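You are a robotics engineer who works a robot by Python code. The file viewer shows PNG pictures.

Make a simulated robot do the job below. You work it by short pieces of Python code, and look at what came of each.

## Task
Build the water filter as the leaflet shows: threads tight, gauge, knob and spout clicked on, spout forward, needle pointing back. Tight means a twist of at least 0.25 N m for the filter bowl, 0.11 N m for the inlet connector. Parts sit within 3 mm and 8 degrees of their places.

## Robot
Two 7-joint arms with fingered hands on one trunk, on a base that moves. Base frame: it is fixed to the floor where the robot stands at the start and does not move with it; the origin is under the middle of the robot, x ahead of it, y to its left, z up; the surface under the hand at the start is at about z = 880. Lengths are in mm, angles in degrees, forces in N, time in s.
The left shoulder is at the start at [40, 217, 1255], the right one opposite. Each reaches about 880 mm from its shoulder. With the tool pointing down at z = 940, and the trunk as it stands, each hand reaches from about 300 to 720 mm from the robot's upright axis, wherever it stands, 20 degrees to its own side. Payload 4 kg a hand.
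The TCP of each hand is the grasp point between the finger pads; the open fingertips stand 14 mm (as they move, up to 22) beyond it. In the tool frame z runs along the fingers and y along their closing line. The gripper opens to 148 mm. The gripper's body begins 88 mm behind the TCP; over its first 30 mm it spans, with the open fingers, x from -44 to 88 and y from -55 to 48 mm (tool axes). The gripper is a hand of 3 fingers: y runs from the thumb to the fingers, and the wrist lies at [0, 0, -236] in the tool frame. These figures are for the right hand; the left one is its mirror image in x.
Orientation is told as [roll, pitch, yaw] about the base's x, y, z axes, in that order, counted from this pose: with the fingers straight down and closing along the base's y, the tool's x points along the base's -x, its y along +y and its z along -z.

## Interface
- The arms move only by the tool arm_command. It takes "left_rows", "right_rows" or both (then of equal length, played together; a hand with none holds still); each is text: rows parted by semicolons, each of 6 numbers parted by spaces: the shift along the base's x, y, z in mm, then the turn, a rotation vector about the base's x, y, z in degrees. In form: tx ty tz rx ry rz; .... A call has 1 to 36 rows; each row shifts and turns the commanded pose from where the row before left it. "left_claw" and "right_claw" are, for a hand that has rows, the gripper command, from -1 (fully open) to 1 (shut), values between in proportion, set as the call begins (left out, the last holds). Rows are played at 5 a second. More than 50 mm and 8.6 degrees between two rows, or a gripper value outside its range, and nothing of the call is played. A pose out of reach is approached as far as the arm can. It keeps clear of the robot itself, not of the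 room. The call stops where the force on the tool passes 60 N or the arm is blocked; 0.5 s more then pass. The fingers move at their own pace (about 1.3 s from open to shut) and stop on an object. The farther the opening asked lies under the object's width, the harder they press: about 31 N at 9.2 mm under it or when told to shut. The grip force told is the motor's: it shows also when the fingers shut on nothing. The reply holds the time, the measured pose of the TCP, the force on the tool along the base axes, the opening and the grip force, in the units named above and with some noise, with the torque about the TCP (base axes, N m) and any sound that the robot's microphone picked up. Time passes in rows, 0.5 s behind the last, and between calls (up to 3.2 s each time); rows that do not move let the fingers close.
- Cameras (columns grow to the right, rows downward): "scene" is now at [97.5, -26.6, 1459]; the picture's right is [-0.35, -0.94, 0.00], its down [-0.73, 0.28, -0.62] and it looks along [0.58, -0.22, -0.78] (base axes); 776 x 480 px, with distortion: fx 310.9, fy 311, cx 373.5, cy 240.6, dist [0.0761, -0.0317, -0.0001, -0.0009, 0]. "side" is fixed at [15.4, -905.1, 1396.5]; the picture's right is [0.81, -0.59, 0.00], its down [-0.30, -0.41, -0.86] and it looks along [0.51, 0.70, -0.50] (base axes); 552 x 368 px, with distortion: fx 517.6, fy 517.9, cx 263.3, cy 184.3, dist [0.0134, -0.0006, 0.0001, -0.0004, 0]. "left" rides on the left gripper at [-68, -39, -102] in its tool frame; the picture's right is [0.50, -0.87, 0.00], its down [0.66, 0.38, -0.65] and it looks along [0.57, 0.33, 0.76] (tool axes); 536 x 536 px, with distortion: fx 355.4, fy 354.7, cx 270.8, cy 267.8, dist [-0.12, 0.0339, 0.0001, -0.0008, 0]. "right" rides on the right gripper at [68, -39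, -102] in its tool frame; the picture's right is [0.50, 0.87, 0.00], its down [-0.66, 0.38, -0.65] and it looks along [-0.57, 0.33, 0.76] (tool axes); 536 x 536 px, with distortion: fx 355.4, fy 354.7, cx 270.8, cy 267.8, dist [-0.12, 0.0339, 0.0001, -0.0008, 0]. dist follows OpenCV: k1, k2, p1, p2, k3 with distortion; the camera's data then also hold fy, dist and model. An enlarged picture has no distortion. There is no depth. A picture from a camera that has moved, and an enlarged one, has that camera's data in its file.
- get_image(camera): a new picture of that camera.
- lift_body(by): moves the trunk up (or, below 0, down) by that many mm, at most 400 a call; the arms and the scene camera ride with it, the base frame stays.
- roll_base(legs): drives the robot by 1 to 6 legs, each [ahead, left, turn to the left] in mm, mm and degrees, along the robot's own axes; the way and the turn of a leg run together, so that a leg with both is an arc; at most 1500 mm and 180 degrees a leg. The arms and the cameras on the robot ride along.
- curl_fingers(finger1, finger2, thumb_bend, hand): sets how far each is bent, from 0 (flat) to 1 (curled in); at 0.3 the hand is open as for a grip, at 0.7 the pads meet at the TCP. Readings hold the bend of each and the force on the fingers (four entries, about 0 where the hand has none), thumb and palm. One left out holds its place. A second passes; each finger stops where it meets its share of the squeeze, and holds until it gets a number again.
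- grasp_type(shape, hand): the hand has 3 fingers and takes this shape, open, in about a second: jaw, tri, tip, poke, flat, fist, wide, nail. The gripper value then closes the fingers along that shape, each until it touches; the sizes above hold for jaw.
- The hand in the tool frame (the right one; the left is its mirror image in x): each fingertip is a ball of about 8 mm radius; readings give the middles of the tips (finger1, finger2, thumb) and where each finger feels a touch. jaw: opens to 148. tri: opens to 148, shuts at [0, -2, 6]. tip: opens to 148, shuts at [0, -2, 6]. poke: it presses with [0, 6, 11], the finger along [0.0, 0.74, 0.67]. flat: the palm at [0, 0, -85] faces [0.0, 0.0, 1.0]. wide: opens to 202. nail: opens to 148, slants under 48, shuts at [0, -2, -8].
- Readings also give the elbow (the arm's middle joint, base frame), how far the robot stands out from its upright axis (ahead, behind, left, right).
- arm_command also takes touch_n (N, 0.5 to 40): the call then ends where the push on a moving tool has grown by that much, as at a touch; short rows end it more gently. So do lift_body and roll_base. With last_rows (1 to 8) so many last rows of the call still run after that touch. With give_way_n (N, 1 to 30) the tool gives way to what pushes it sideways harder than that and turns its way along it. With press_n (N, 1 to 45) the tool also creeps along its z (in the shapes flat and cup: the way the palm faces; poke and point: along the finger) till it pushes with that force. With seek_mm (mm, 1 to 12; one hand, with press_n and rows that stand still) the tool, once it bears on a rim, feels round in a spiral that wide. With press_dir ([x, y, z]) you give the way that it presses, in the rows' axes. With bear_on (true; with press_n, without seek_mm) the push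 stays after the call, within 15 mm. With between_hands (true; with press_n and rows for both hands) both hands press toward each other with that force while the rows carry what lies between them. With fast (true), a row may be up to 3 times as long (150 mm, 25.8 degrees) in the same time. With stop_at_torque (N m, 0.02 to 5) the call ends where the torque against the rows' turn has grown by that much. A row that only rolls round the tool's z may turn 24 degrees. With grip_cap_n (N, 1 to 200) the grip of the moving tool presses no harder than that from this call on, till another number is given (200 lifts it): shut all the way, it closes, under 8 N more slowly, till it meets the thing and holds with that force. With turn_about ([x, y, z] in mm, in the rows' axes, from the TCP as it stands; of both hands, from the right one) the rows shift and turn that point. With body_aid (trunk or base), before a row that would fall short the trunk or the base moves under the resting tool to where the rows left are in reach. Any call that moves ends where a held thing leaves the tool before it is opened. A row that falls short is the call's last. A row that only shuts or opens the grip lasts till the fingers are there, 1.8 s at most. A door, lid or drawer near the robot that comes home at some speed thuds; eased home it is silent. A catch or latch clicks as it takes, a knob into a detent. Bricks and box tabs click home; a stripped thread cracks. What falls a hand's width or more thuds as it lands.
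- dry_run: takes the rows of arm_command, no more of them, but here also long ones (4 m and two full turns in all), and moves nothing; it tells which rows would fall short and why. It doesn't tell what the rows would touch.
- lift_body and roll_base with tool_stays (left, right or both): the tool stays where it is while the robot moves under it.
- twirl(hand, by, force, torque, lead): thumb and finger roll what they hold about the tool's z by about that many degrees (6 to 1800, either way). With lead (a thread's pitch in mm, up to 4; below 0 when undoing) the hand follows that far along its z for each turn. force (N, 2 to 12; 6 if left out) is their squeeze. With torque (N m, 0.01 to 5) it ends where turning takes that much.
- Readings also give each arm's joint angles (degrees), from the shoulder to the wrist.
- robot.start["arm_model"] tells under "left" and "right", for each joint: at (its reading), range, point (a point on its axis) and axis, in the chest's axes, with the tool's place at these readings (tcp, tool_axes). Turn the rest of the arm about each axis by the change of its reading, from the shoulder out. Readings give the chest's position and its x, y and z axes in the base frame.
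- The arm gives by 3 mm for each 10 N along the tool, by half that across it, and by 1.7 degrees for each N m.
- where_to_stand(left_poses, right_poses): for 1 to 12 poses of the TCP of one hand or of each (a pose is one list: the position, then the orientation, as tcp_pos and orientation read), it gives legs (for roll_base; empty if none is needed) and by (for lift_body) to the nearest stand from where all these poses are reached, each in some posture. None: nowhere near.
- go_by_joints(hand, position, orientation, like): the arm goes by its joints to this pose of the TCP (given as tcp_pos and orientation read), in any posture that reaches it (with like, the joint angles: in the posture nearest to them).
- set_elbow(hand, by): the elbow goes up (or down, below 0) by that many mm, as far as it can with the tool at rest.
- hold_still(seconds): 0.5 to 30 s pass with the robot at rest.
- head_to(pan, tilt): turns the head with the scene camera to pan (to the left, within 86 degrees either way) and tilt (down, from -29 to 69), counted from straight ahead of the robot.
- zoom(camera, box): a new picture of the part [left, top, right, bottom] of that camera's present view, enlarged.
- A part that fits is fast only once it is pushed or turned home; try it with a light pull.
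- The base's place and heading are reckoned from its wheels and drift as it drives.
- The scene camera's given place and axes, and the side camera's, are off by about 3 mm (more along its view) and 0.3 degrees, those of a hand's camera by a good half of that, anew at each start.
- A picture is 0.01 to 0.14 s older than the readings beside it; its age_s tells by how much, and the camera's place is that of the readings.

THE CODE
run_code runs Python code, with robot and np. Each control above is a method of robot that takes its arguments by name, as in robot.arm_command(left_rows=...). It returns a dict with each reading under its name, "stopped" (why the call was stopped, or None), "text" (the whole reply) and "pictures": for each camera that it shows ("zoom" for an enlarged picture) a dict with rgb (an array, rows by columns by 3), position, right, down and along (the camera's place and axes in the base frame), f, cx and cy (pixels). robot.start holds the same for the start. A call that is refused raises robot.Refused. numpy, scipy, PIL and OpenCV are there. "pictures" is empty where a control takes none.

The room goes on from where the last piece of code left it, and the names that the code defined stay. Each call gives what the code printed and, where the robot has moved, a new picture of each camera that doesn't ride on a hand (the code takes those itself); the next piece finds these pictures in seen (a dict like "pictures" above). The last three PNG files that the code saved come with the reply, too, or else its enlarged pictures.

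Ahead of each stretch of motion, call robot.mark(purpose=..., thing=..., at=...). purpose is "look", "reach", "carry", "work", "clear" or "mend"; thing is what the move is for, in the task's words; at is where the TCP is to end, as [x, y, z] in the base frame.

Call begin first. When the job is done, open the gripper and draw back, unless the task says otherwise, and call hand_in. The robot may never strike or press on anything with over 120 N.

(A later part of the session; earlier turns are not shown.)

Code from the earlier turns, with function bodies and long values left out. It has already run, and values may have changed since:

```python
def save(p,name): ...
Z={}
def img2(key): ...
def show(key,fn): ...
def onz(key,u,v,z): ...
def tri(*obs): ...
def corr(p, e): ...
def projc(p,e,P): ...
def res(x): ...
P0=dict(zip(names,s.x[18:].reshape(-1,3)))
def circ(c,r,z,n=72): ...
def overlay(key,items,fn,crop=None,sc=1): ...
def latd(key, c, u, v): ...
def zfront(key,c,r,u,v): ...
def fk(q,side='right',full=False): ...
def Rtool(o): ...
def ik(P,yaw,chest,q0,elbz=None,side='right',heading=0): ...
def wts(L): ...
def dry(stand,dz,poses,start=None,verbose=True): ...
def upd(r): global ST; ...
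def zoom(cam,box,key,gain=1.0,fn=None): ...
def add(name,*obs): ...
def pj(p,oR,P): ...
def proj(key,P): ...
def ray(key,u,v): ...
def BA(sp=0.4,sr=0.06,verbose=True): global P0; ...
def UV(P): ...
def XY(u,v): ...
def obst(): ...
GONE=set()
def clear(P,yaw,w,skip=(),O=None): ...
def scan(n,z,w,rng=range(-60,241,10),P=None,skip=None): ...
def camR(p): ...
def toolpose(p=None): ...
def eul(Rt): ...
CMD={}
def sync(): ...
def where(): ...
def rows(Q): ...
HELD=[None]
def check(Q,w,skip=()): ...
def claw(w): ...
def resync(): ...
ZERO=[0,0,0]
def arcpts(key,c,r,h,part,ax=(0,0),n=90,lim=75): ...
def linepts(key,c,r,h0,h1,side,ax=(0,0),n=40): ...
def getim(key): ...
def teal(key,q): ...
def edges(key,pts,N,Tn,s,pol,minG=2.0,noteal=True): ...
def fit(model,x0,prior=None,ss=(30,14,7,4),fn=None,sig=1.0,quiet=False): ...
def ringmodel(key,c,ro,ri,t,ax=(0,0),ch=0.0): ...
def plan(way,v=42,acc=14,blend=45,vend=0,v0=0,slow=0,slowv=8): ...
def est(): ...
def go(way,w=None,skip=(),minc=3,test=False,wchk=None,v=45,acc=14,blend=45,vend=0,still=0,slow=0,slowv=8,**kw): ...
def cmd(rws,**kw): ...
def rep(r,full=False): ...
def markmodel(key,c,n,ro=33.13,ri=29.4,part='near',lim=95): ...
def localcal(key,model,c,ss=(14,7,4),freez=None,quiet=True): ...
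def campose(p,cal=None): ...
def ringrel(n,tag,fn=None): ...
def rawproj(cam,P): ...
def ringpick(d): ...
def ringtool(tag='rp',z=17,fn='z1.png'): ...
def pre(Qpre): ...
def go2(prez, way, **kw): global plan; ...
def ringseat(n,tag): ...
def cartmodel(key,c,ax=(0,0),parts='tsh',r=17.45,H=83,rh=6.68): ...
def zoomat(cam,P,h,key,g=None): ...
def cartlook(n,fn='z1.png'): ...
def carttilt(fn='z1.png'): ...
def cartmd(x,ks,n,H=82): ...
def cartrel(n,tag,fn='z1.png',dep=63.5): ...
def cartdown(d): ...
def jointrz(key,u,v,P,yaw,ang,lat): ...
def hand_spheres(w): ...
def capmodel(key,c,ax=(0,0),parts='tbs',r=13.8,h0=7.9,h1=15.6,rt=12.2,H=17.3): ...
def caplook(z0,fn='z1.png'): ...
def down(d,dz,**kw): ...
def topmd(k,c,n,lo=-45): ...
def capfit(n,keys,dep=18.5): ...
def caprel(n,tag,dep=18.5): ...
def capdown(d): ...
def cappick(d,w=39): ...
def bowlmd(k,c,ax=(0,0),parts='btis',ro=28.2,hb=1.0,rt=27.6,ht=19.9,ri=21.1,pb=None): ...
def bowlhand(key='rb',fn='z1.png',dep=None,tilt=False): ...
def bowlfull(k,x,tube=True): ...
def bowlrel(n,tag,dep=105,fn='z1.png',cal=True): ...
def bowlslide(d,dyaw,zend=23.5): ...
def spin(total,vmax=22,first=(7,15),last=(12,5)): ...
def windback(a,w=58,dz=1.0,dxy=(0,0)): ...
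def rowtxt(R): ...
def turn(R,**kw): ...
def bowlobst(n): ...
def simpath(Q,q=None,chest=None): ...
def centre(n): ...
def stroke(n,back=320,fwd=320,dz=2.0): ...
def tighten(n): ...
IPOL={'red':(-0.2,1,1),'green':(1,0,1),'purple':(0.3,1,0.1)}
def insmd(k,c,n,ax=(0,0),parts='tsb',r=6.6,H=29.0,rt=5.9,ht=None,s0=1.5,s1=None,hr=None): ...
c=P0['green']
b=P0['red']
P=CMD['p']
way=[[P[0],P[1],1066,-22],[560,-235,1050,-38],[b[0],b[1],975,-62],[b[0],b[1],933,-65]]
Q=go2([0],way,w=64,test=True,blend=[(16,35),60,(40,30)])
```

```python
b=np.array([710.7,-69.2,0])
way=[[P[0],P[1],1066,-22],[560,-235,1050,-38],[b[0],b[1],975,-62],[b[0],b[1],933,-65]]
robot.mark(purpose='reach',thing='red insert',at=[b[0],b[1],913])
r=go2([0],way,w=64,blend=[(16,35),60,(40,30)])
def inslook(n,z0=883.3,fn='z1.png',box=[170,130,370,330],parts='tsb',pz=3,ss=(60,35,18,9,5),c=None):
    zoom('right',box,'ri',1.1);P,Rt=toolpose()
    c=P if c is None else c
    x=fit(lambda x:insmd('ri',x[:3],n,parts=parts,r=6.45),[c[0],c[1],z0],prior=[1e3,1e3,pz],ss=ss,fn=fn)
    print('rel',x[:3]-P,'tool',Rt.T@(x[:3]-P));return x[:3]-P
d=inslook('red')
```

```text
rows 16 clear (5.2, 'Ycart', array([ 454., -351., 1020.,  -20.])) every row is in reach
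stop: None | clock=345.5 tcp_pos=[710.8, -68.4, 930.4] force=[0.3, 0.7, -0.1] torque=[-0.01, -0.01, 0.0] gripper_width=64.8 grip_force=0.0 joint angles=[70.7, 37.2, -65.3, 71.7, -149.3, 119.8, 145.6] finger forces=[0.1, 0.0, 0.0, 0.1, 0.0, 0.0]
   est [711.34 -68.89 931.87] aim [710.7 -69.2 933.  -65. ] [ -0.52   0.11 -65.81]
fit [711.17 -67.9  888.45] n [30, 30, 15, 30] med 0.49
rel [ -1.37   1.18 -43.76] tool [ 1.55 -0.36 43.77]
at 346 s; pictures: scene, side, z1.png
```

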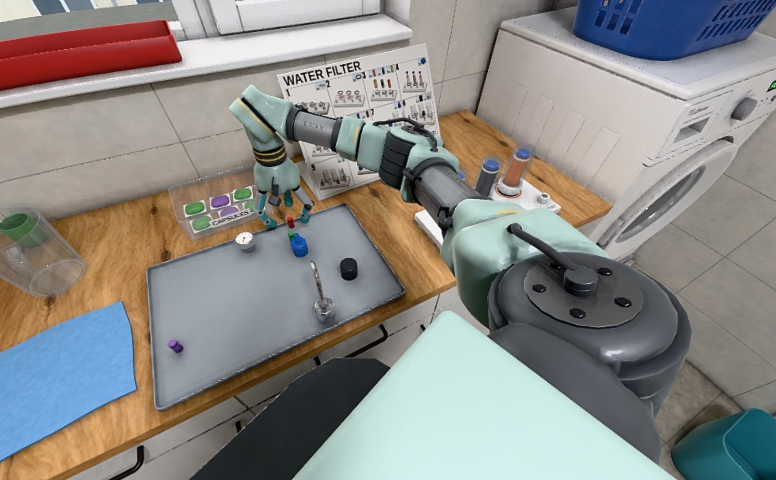

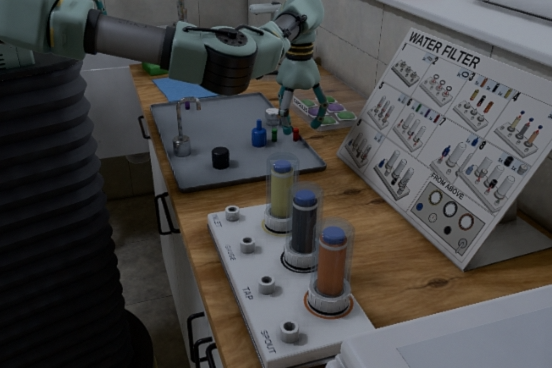

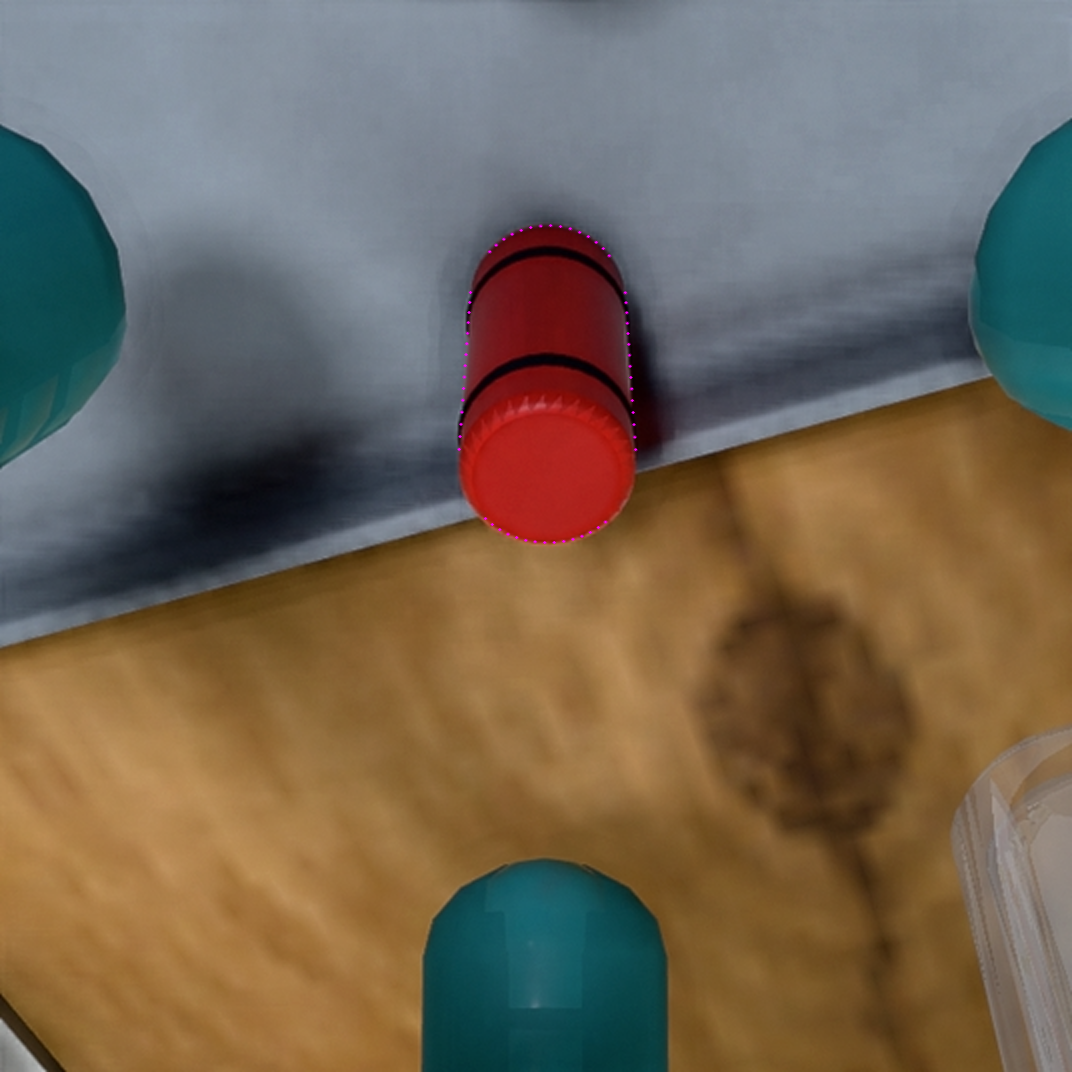

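```python
zoomat('side',[710,-69,900],22,'dI');zoomat('scene',[710,-69,900],22,'sI')
P,Rt=toolpose()
for k in ['ri','dI','sI']:
    x=fit(lambda x:insmd(k,[x[0],x[1],883.3],'red',r=x[2],H=x[3],rt=x[2]-.55),[711,-69,6.5,30],ss=(50,25,14,7,4),fn='z1.png' if k=='dI' else None)
print(Z['ri']['position'],P,est())
```

```text
fit [712.97 -69.34   6.38  30.92] n [30, 25, 22, 30] med 0.58
fit [708.82 -72.84   6.37  30.87] n [30, 25, 29, 29] med 0.5
fit [709.86 -68.05   6.24  31.02] n [30, 25, 25, 30] med 0.63
[ 650.2  -23.2 1034.7] [712.53 -69.08 932.21] [711.67 -68.74 931.31]
at 346 s; pictures: z1.png
```

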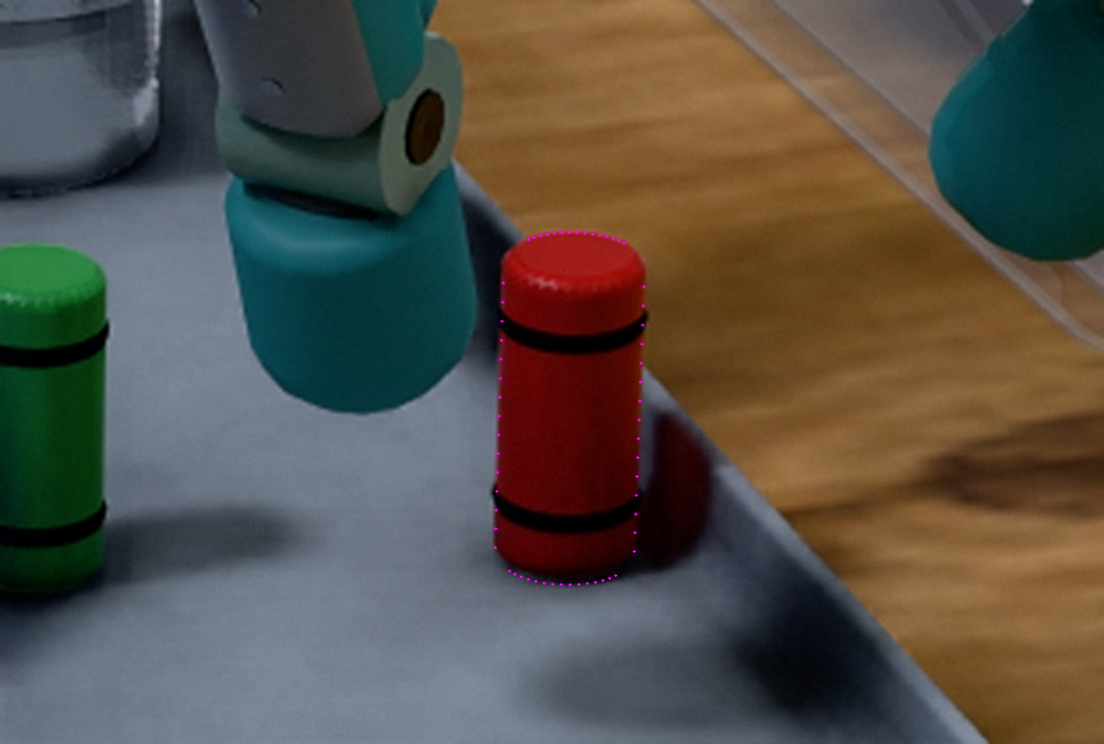

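```python
def insmd(k,c,n,ax=(0,0),parts='tsb',r=6.38,H=30.8,s0=2,s1=None):
    pol=IPOL[n];M=[]
    if 't' in parts: M.append((k,arcpts(k,c,r-.55,H-.4,'far',ax,n=30,lim=50),pol))
    if 's' in parts: M+=[(k,linepts(k,c,r,s0,H-2 if s1 is None else s1,s,ax,n=30),pol) for s in (1,-1)]
    if 'b' in parts: M.append((k,arcpts(k,c,r-.3,0.8,'near',ax,n=30,lim=55),pol))
    return M
def inslook(n,z0=881.7,fn='z1.png',box=[190,140,350,300],parts='tsb',pz=2,ss=(60,35,18,9,5),c=None):
    zoom('right',box,'ri',1.1);P,Rt=toolpose();dep=CMD['p'][2]-z0
    c=P if c is None else c
    x=fit(lambda x:insmd('ri',x[:3],n,parts=parts),[c[0],c[1],P[2]-dep],prior=[1e3,1e3,pz],ss=ss,fn=fn)
    print('rel',x[:3]-P,'tool',Rt.T@(x[:3]-P));return x[:3]-P
d=inslook('red',fn=None)
r=down(d*[.7,.7,1],d[2]+31.8,right_claw=claw(25))
d=inslook('red')
zoomat('side',[710,-69,905],25,'dI');show('dI','z2.png')
```

```text
fit [712.82 -69.19 883.79] n [30, 24, 21, 30] med 0.52
rel [  0.28  -0.11 -48.42] tool [-0.31  0.66 48.42]
stop: None | clock=346.9 tcp_pos=[713.0, -69.9, 915.5] force=[0.2, 0.1, 0.7] torque=[-0.03, 0.0, 0.02] gripper_width=28.2 grip_force=6.0 joint angles=[69.0, 36.9, -64.8, 70.8, -149.4, 118.0, 145.9] finger forces=[0.0, 0.0, 0.0, 0.0, 0.0, 0.1]
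   at [712.67 -70.61 915.59] [ -0.48   0.08 -65.92]
fit [712.86 -70.   882.1 ] n [30, 22, 22, 30] med 0.6
rel [  0.52   1.33 -33.58] tool [ 0.96  1.3  33.57]
at 347 s; pictures: scene, side, z1.png, z2.png
```

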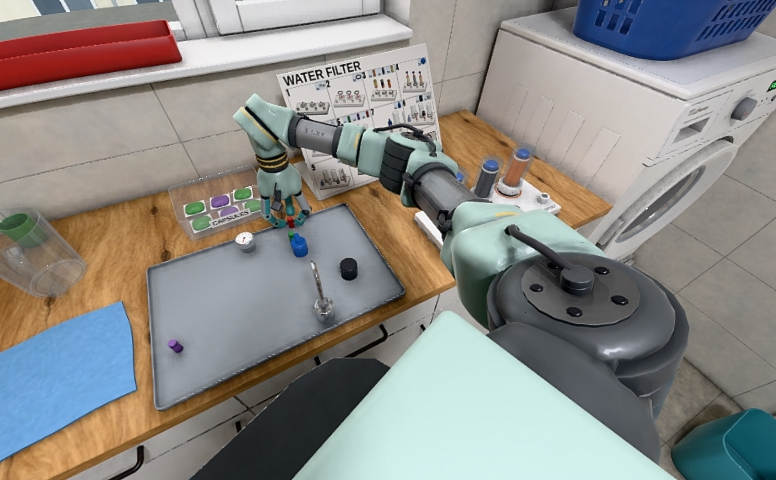

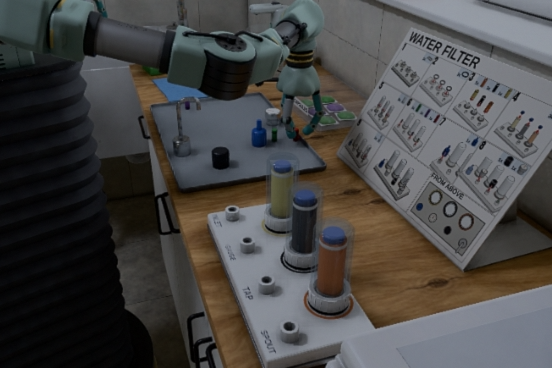

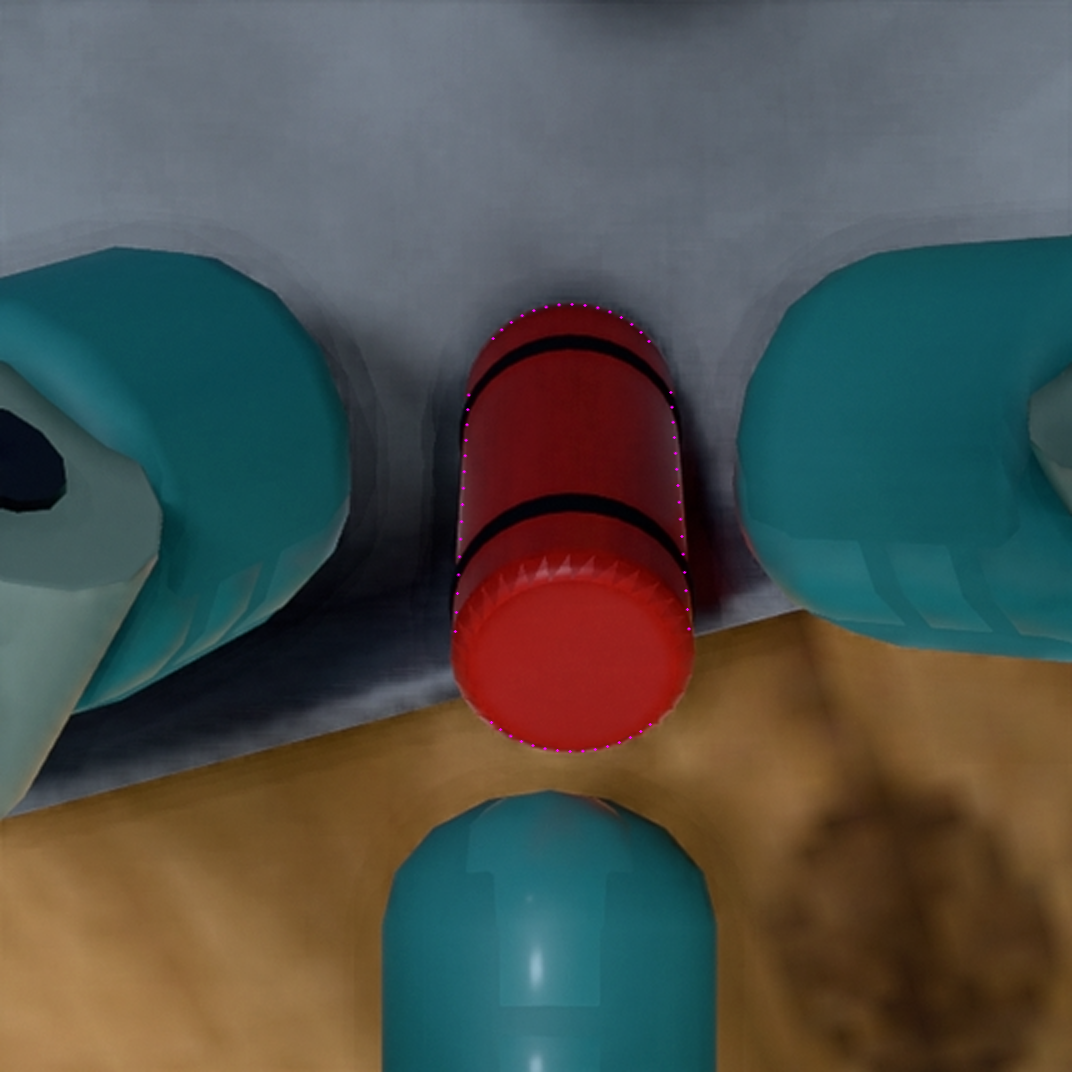

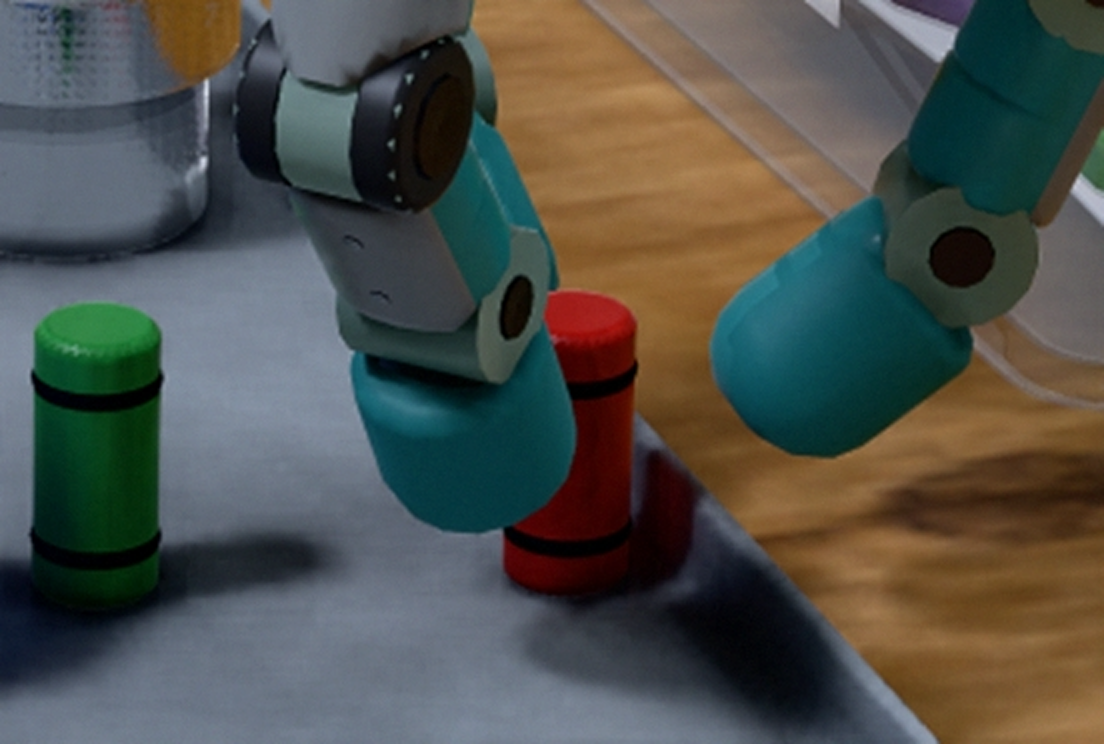

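```python
r=cmd([[.3,1.0,-1.2],[0,.3,-.6]],right_claw=claw(20))
d=inslook('red',fn=None)
if np.hypot(d[0],d[1])<1.0 and 30.3<-d[2]<32.8:
    r=cmd([ZERO]*6,right_claw=1,grip_cap_n=8)
    d=inslook('red',parts='tb')
```

```text
stop: None | clock=347.9 tcp_pos=[712.1, -69.1, 914.4] force=[0.8, 0.3, -1.1] torque=[0.0, 0.01, 0.01] gripper_width=19.5 grip_force=0.1 joint angles=[69.0, 36.8, -64.8, 70.9, -149.4, 117.9, 146.0] finger forces=[0.1, 0.0, 0.0, 0.0, 0.1, 0.1]
   at [712.03 -69.3  915.18] [ -0.47   0.11 -65.77]
fit [712.7 -69.8 882.8] n [22, 21, 26, 30] med 0.64
rel [  0.74  -0.3  -33.16] tool [-0.64  0.83 33.15]
at 348 s; pictures: scene, side, 817_zoom.png
```

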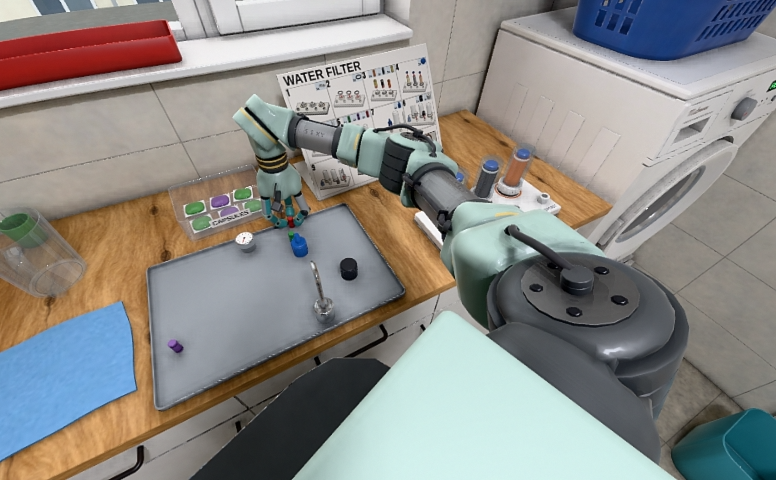

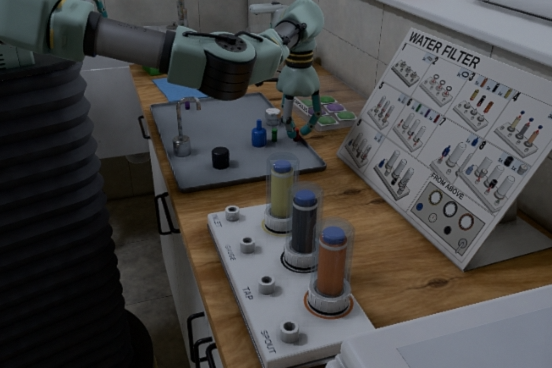

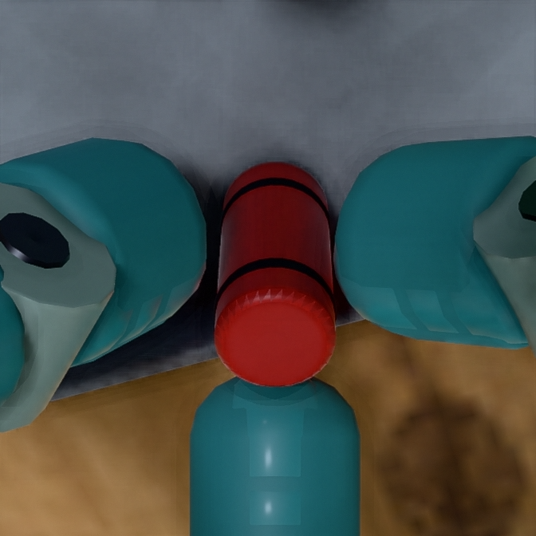

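```python
r=cmd([[.2,0,-1.0]]+[ZERO]*5,right_claw=1,grip_cap_n=8)
d=inslook('red',parts='tb')
zoomat('side',[710,-69,905],25,'dI');show('dI','z2.png')
```

```text
stop: None | clock=349.4 tcp_pos=[712.7, -69.1, 912.6] force=[-0.1, -0.1, -0.3] torque=[0.01, 0.01, -0.04] gripper_width=9.2 grip_force=7.8 joint angles=[68.9, 36.7, -64.7, 70.6, -149.4, 117.7, 145.9] finger forces=[7.0, 6.8, 0.0, 0.0, 6.8, 0.0]
   extra: {'right_mean force': [-0.21, 0.01, 0.74], 'right_touch': [[5.3, 2.2, 5.0], [-7.6, 2.9, 4.8], [-0.8, -5.5, 6.1]]}
   at [712.56 -69.08 913.37] [ -0.46   0.12 -65.84]
fit [712.77 -69.44 883.91] n [10, 30] med 0.34
rel [  0.35  -0.39 -30.24] tool [-0.56  0.4  30.24]
at 349 s; pictures: scene, side, z1.png, z2.png
```

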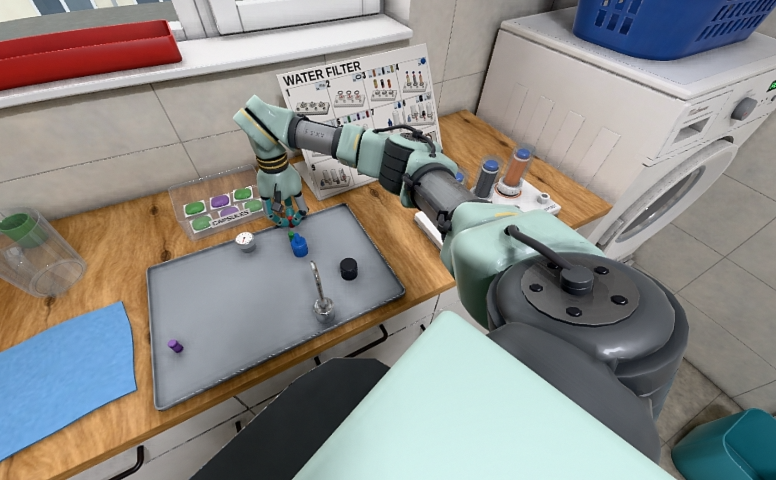

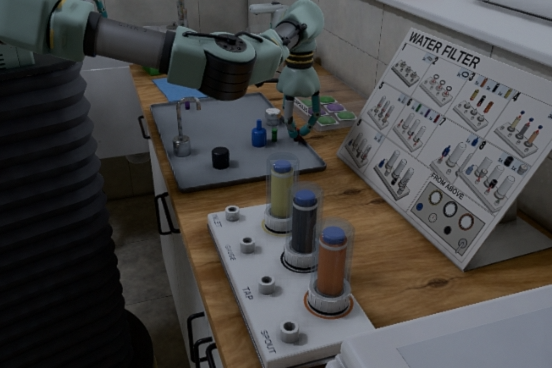

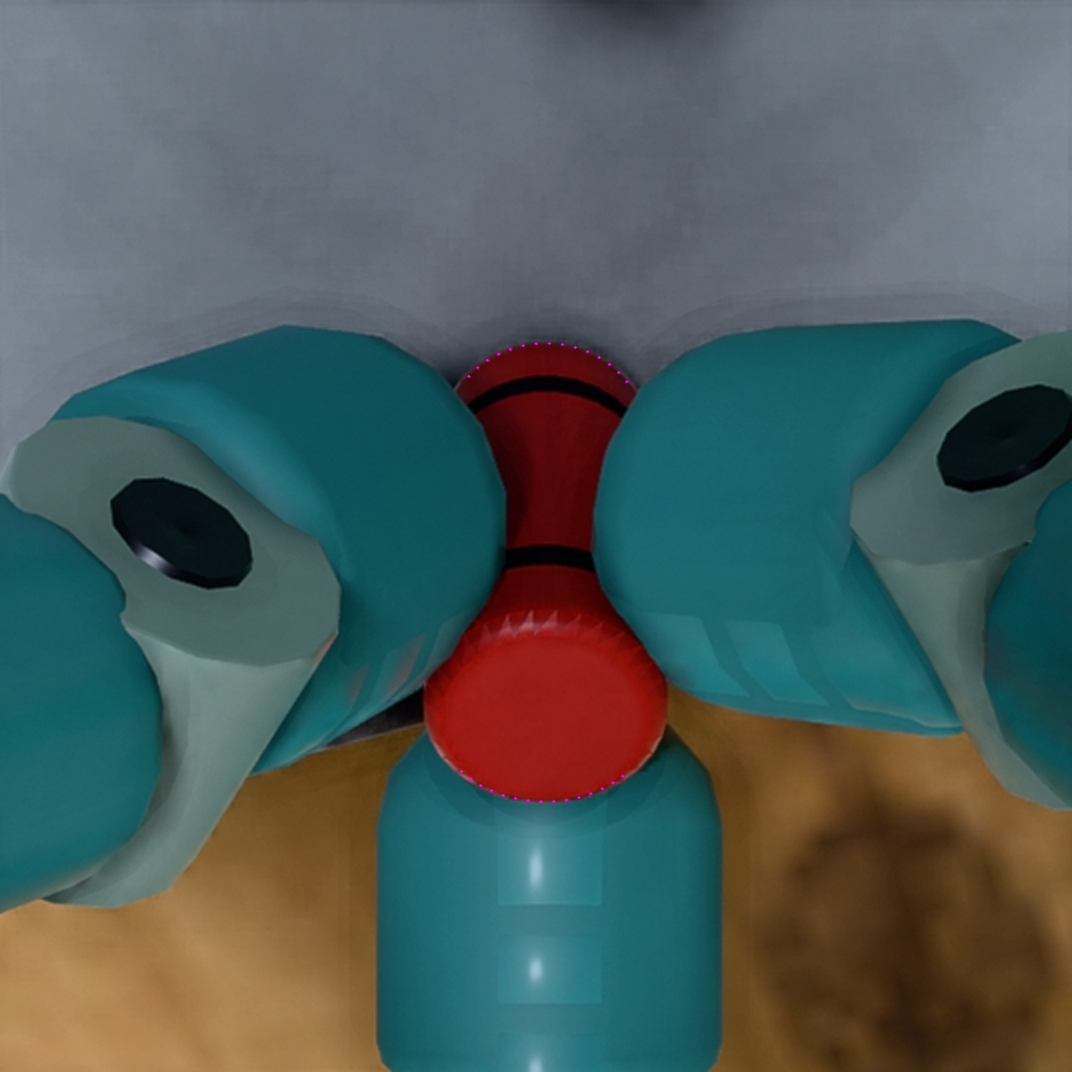

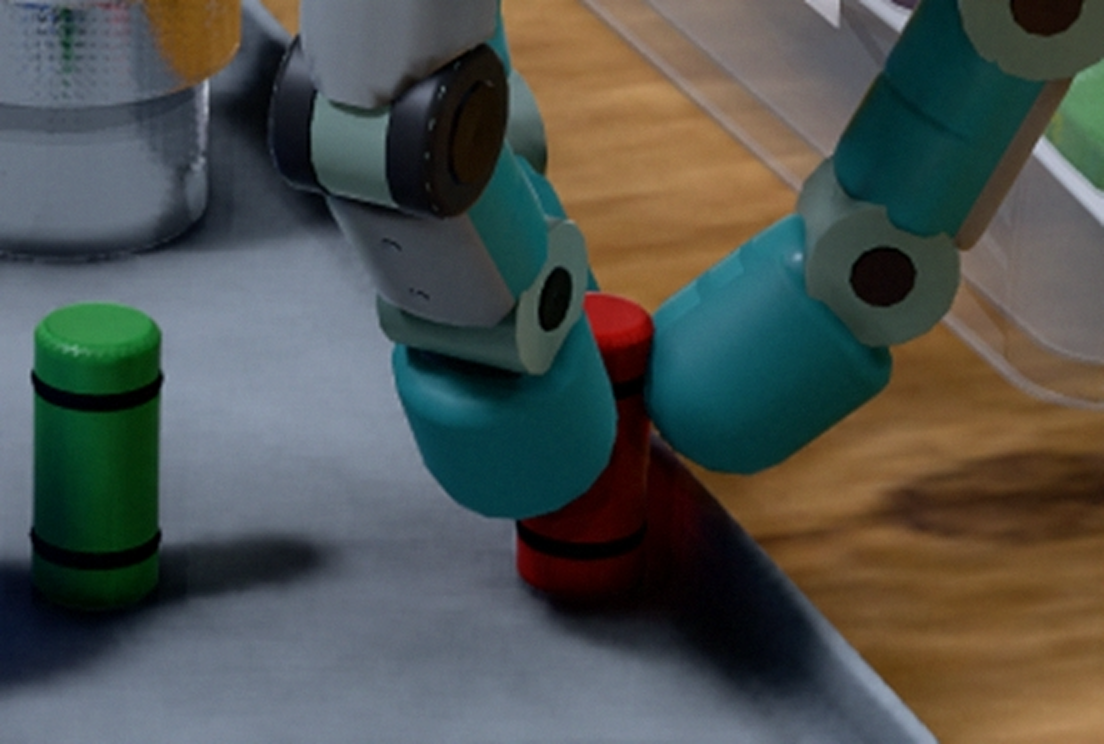

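```python
GONE.add('red');HELD[0]=(6.6,31.5)
P=CMD['p'];m=P0['inlet']
way=[[P[0],P[1],965,-64],[455,-215,985,-45],[m[0],m[1],982,-40],[m[0],m[1],965,-40]]
Q=go2([2,5],way,test=True,blend=[(30,50),(80,40),(25,12)],skip=('inlet',));print(np.round(Q))
print(check(Q[5:],10,('inlet',)))
robot.mark(purpose='carry',thing='red insert',at=[m[0],m[1],944])
r=go2([2,5],way,blend=[(30,50),(80,40),(25,12)],skip=('inlet',),minc=2)
zoom('right',[190,120,350,280],'r70',1.0,'z1.png');zoomat('side',m+[0,0,8],26,'d70');show('d70','z2.png');zoomat('scene',m+[0,0,8],26,'s70');show('s70','z3.png')
```

```text
rows 16 clear (1.5, 'held-rim', array([713., -69., 914., -66.])) every row is in reach
[[ 713.  -69.  913.  -66.]
 [ 713.  -69.  915.  -66.]
 [ 713.  -69.  920.  -66.]
 [ 713.  -69.  932.  -65.]
 [ 705.  -73.  955.  -64.]
 [ 675.  -90.  968.  -61.]
 [ 640. -110.  971.  -59.]
 [ 605. -130.  973.  -56.]
 [ 569. -150.  976.  -53.]
 [ 534. -170.  979.  -51.]
 [ 499. -191.  981.  -48.]
 [ 465. -214.  983.  -46.]
 [ 436. -240.  984.  -43.]
 [ 416. -265.  983.  -42.]
 [ 403. -282.  980.  -40.]
 [ 399. -288.  969.  -40.]
 [ 399. -288.  965.  -40.]]
(20.5, 'Ycart', array([ 399., -288.,  969.,  -40.]))
rows 16 clear (1.5, 'held-rim', array([713., -69., 914., -66.])) every row is in reach
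Traceback (most recent call last):
  File "code120", line 7, in <module>
    r=go2([2,5],way,blend=[(30,50),(80,40),(25,12)],skip=('inlet',),minc=2)
  File "code42", line 15, in go2
    try: return go(way,**kw)
                ~~^^^^^^^^^^
  File "code29", line 37, in go
    assert c[0]>=minc and 'every row is in reach' in dr
           ^^^^^^^^^^^^^^^^^^^^^^^^^^^^^^^^^^^^^^^^^^^^
AssertionError
at 349 s; pictures: scene, side
```

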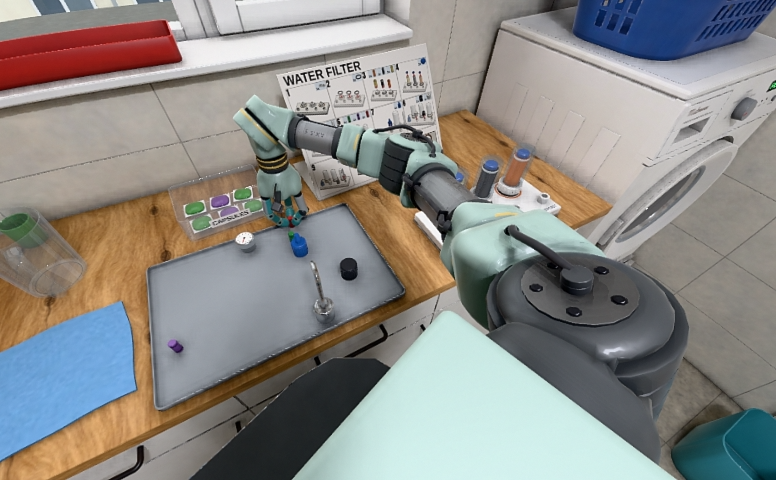

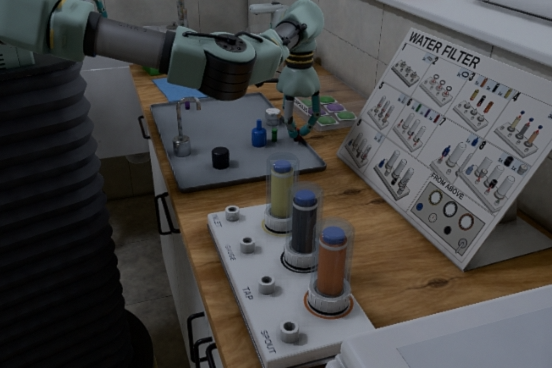

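```python
way=[[P[0]-3,P[1],965,-64],[455,-215,985,-45],[m[0],m[1],982,-40],[m[0],m[1],965,-40]]
r=go2([2,5],way,blend=[(30,50),(80,40),(25,12)],skip=('inlet',),minc=1)
zoom('right',[190,120,350,280],'r70',1.0,'z1.png');zoomat('side',m+[0,0,8],26,'d70');show('d70','z2.png');zoomat('scene',m+[0,0,8],26,'s70');show('s70','z3.png')
```

```text
rows 15 clear (1.5, 'held-rim', array([713., -69., 914., -66.])) every row is in reach
stop: None | clock=353.8 tcp_pos=[398.3, -287.9, 964.5] force=[-0.2, 0.2, -0.1] torque=[0.01, 0.0, -0.01] gripper_width=10.3 grip_force=5.8 joint angles=[51.0, 101.3, -64.7, 119.4, -116.8, 90.0, 123.5] finger forces=[4.7, 5.0, 0.0, 0.0, 5.2, 0.0]
   extra: {'right_touch': [[4.6, 2.2, 7.1], [-6.5, 2.8, 5.0], [-1.1, -6.8, 6.0]]}
   est [ 398.52 -287.74  964.77] aim [ 398.76 -287.64  965.    -40.  ] [ -0.52   0.29 -39.8 ]
at 354 s; pictures: scene, side, z1.png, z2.png, z3.png
```

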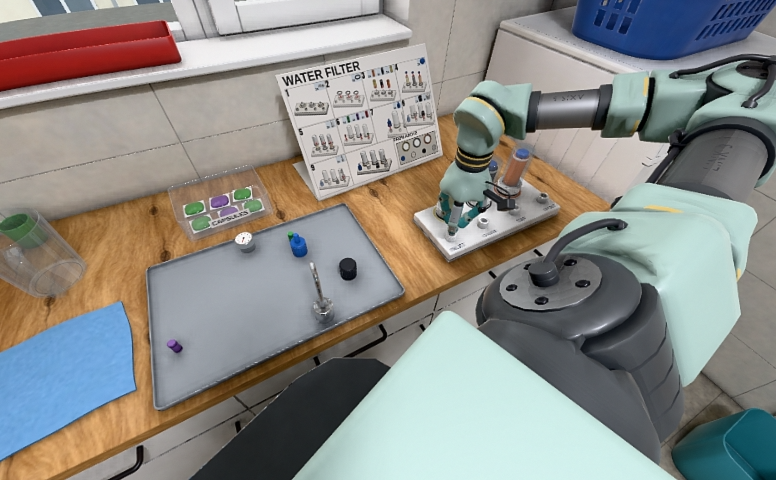

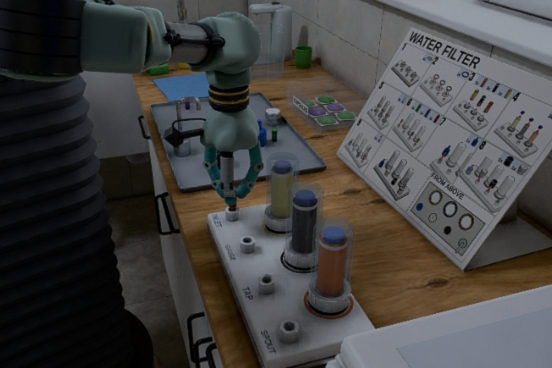

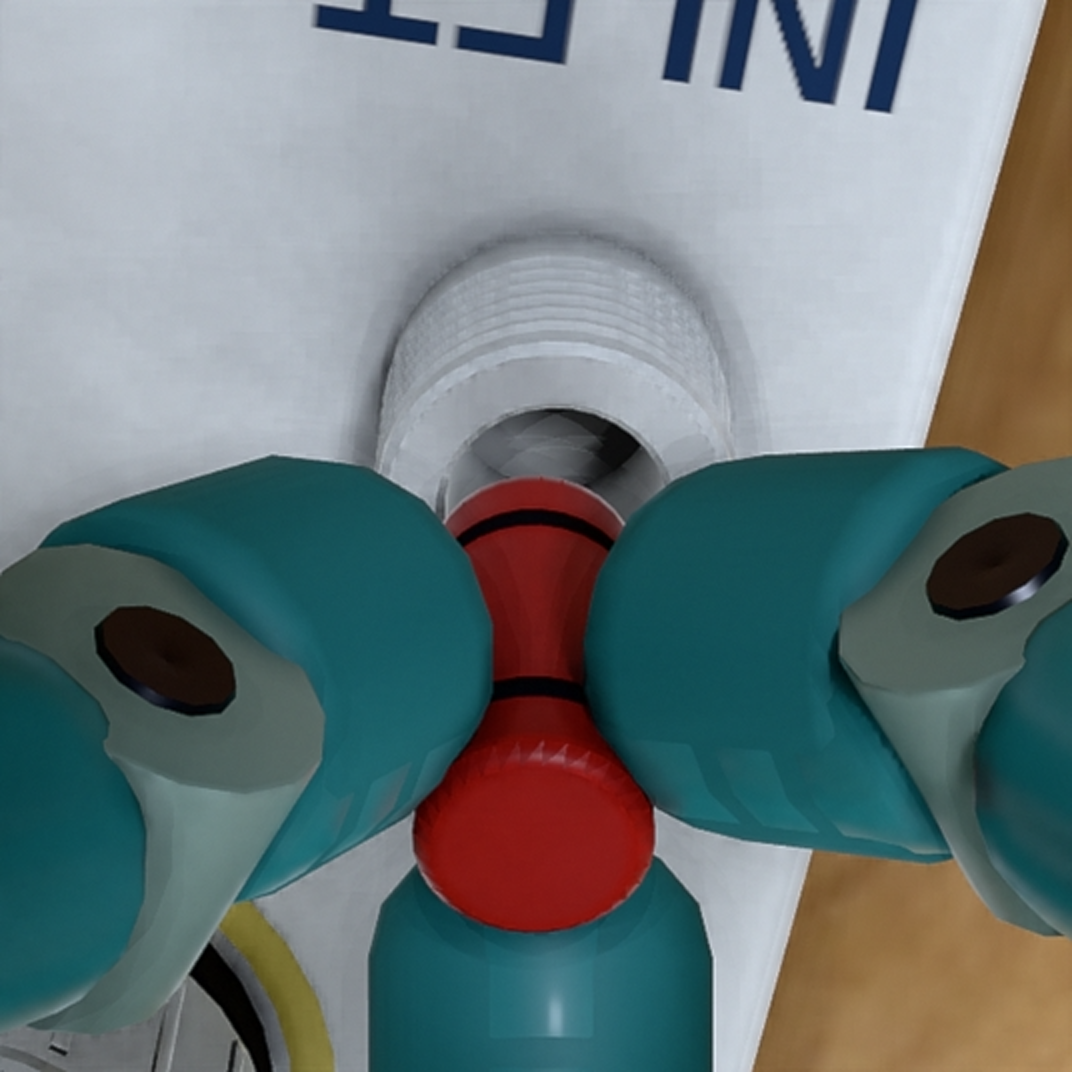

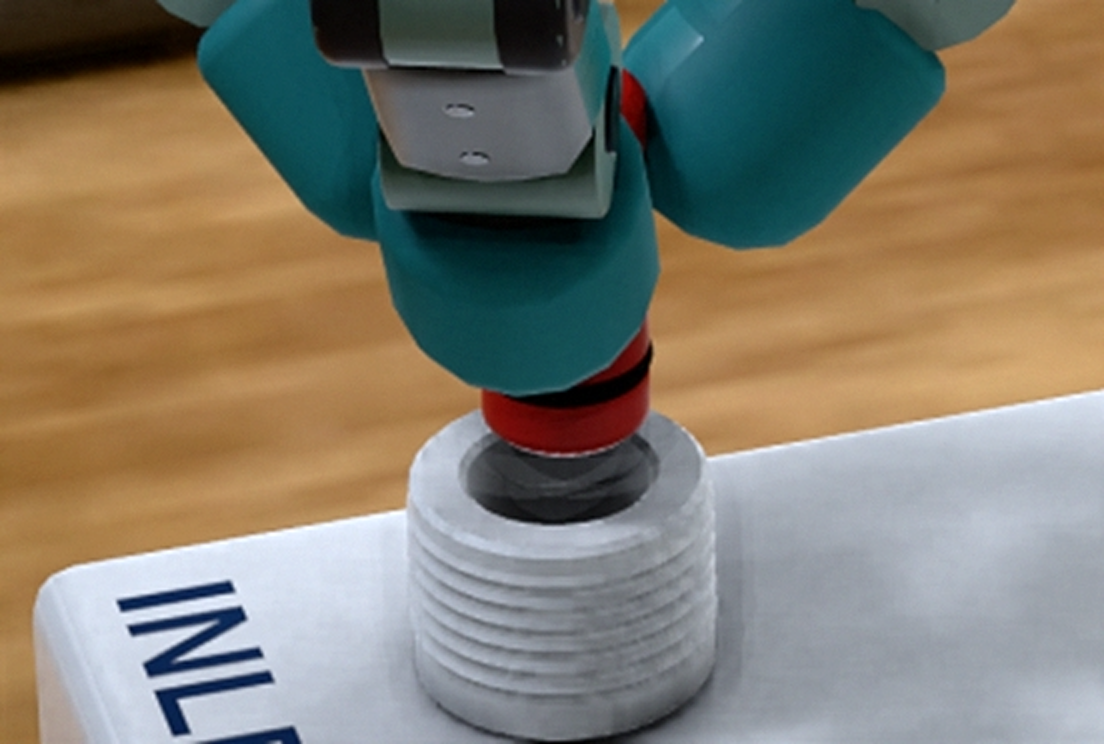

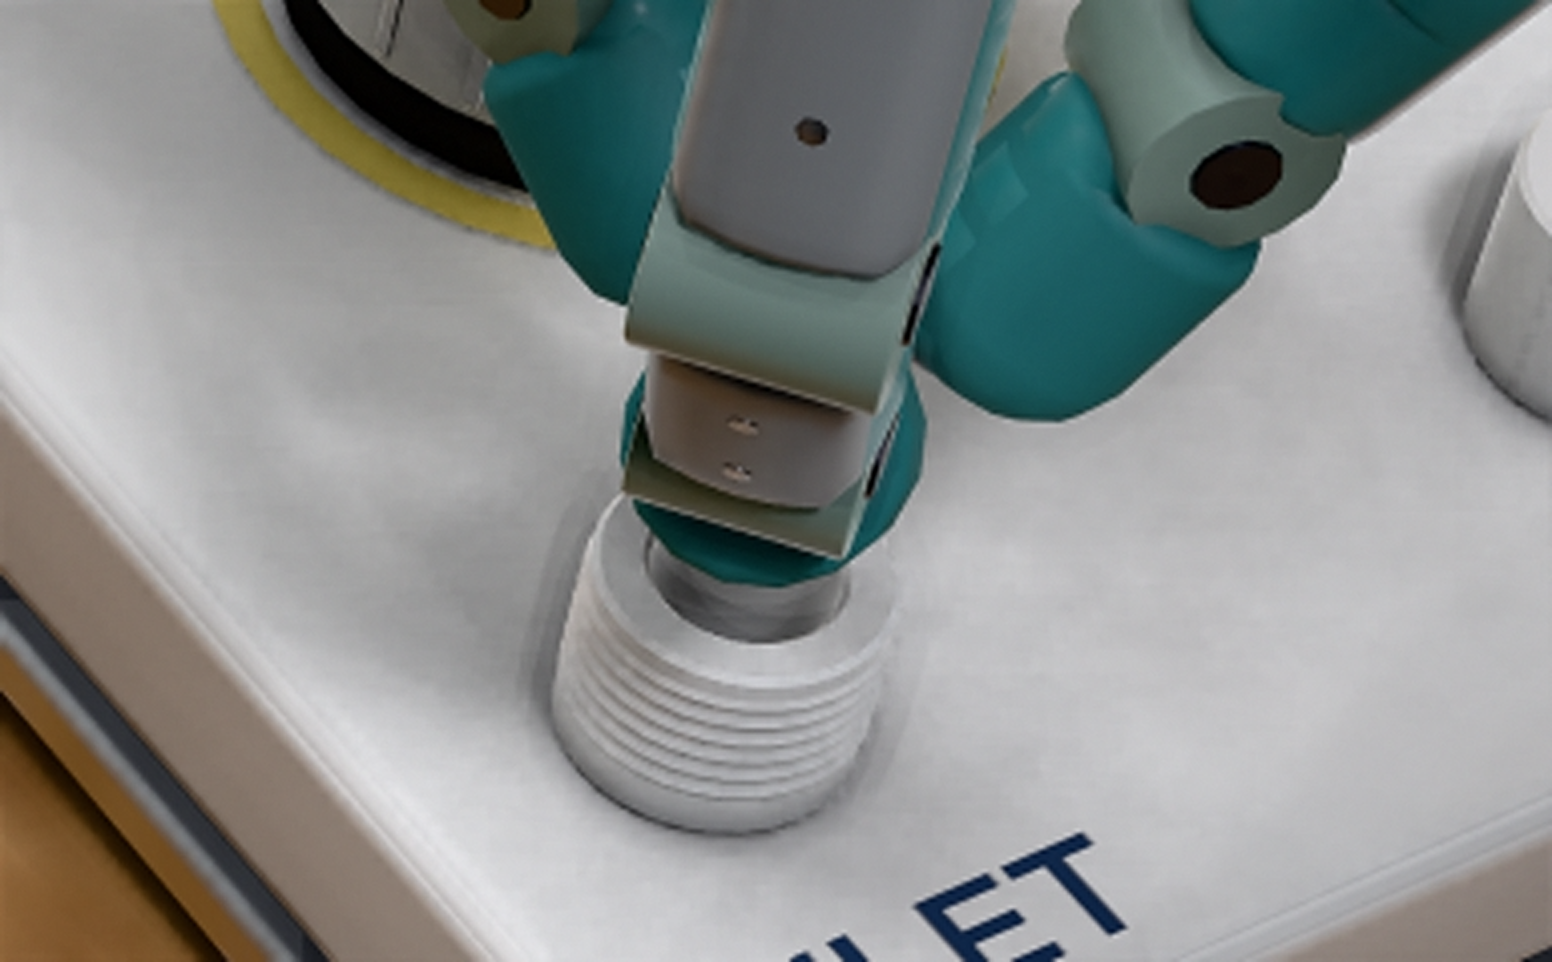

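```python
def portmd(k,c,rh=7.75,ro=11.8,lim=55):
    M=[(k,arcpts(k,c,rh,0,'near',n=50,lim=lim),1)]
    if k[0]!='r': M+=[(k,arcpts(k,c,ro,-17.7,'near',n=40,lim=60),-1)]
    return M
m=P0['inlet']
x=fit(lambda x:portmd('d70',[x[0],x[1],m[2]],rh=x[2],ro=x[3])+[('d70',arcpts('d70',[x[0],x[1],m[2]],x[2],0,(85,125),n=15),1),('d70',arcpts('d70',[x[0],x[1],m[2]],x[2],0,(-125,-85),n=15),1)]+[('d70',linepts('d70',[x[0],x[1],m[2]],x[3],-15,-2,s,n=20),None) for s in (1,-1)],[m[0],m[1],7.6,11.8],ss=(20,10,5),fn='z2.png')
def insfit(n,port,keys,dep=31.3):
    m=P0[port];P=CMD['p']
    for k in keys: Z[k].pop('loc',None);print(k,localcal(k,lambda k,c:portmd(k,c),m,ss=(45,25,12,6),freez=False),end=' ')
    print()
    def md(y,ks): return sum([insmd(k,y[:3],n,parts='b')+(insmd(k,y[:3],n,parts='s',s0=1.5,s1=3.8) if k[0]!='r' else []) for k in ks],[])
    y=fit(lambda y:md(y,keys),[P[0],P[1],P[2]-dep],prior=[30,30,10],ss=(50,28,14,7,4))
    for i,k in enumerate(keys): overlay(k,[g[0][::2] for _,g,_ in portmd(k,m)+md(y,[k])],'z%d.png'%(i+1))
    print('offset',y-m);return y-m
d=insfit('red','inlet',['r70','d70'])
```

```text
fit [ 398.46 -288.13    7.82   11.51] n [50, 35, 15, 15, 14, 10] med 0.44
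r70 [0.52 0.2  0.  ] d70 [-0.33 -0.5   0.  ] 
fit [ 399.05 -288.52  933.67] n [20, 30, 30, 22] med 0.53
offset [ 0.29 -0.88  5.04]
at 354 s; pictures: z1.png, z2.png
```

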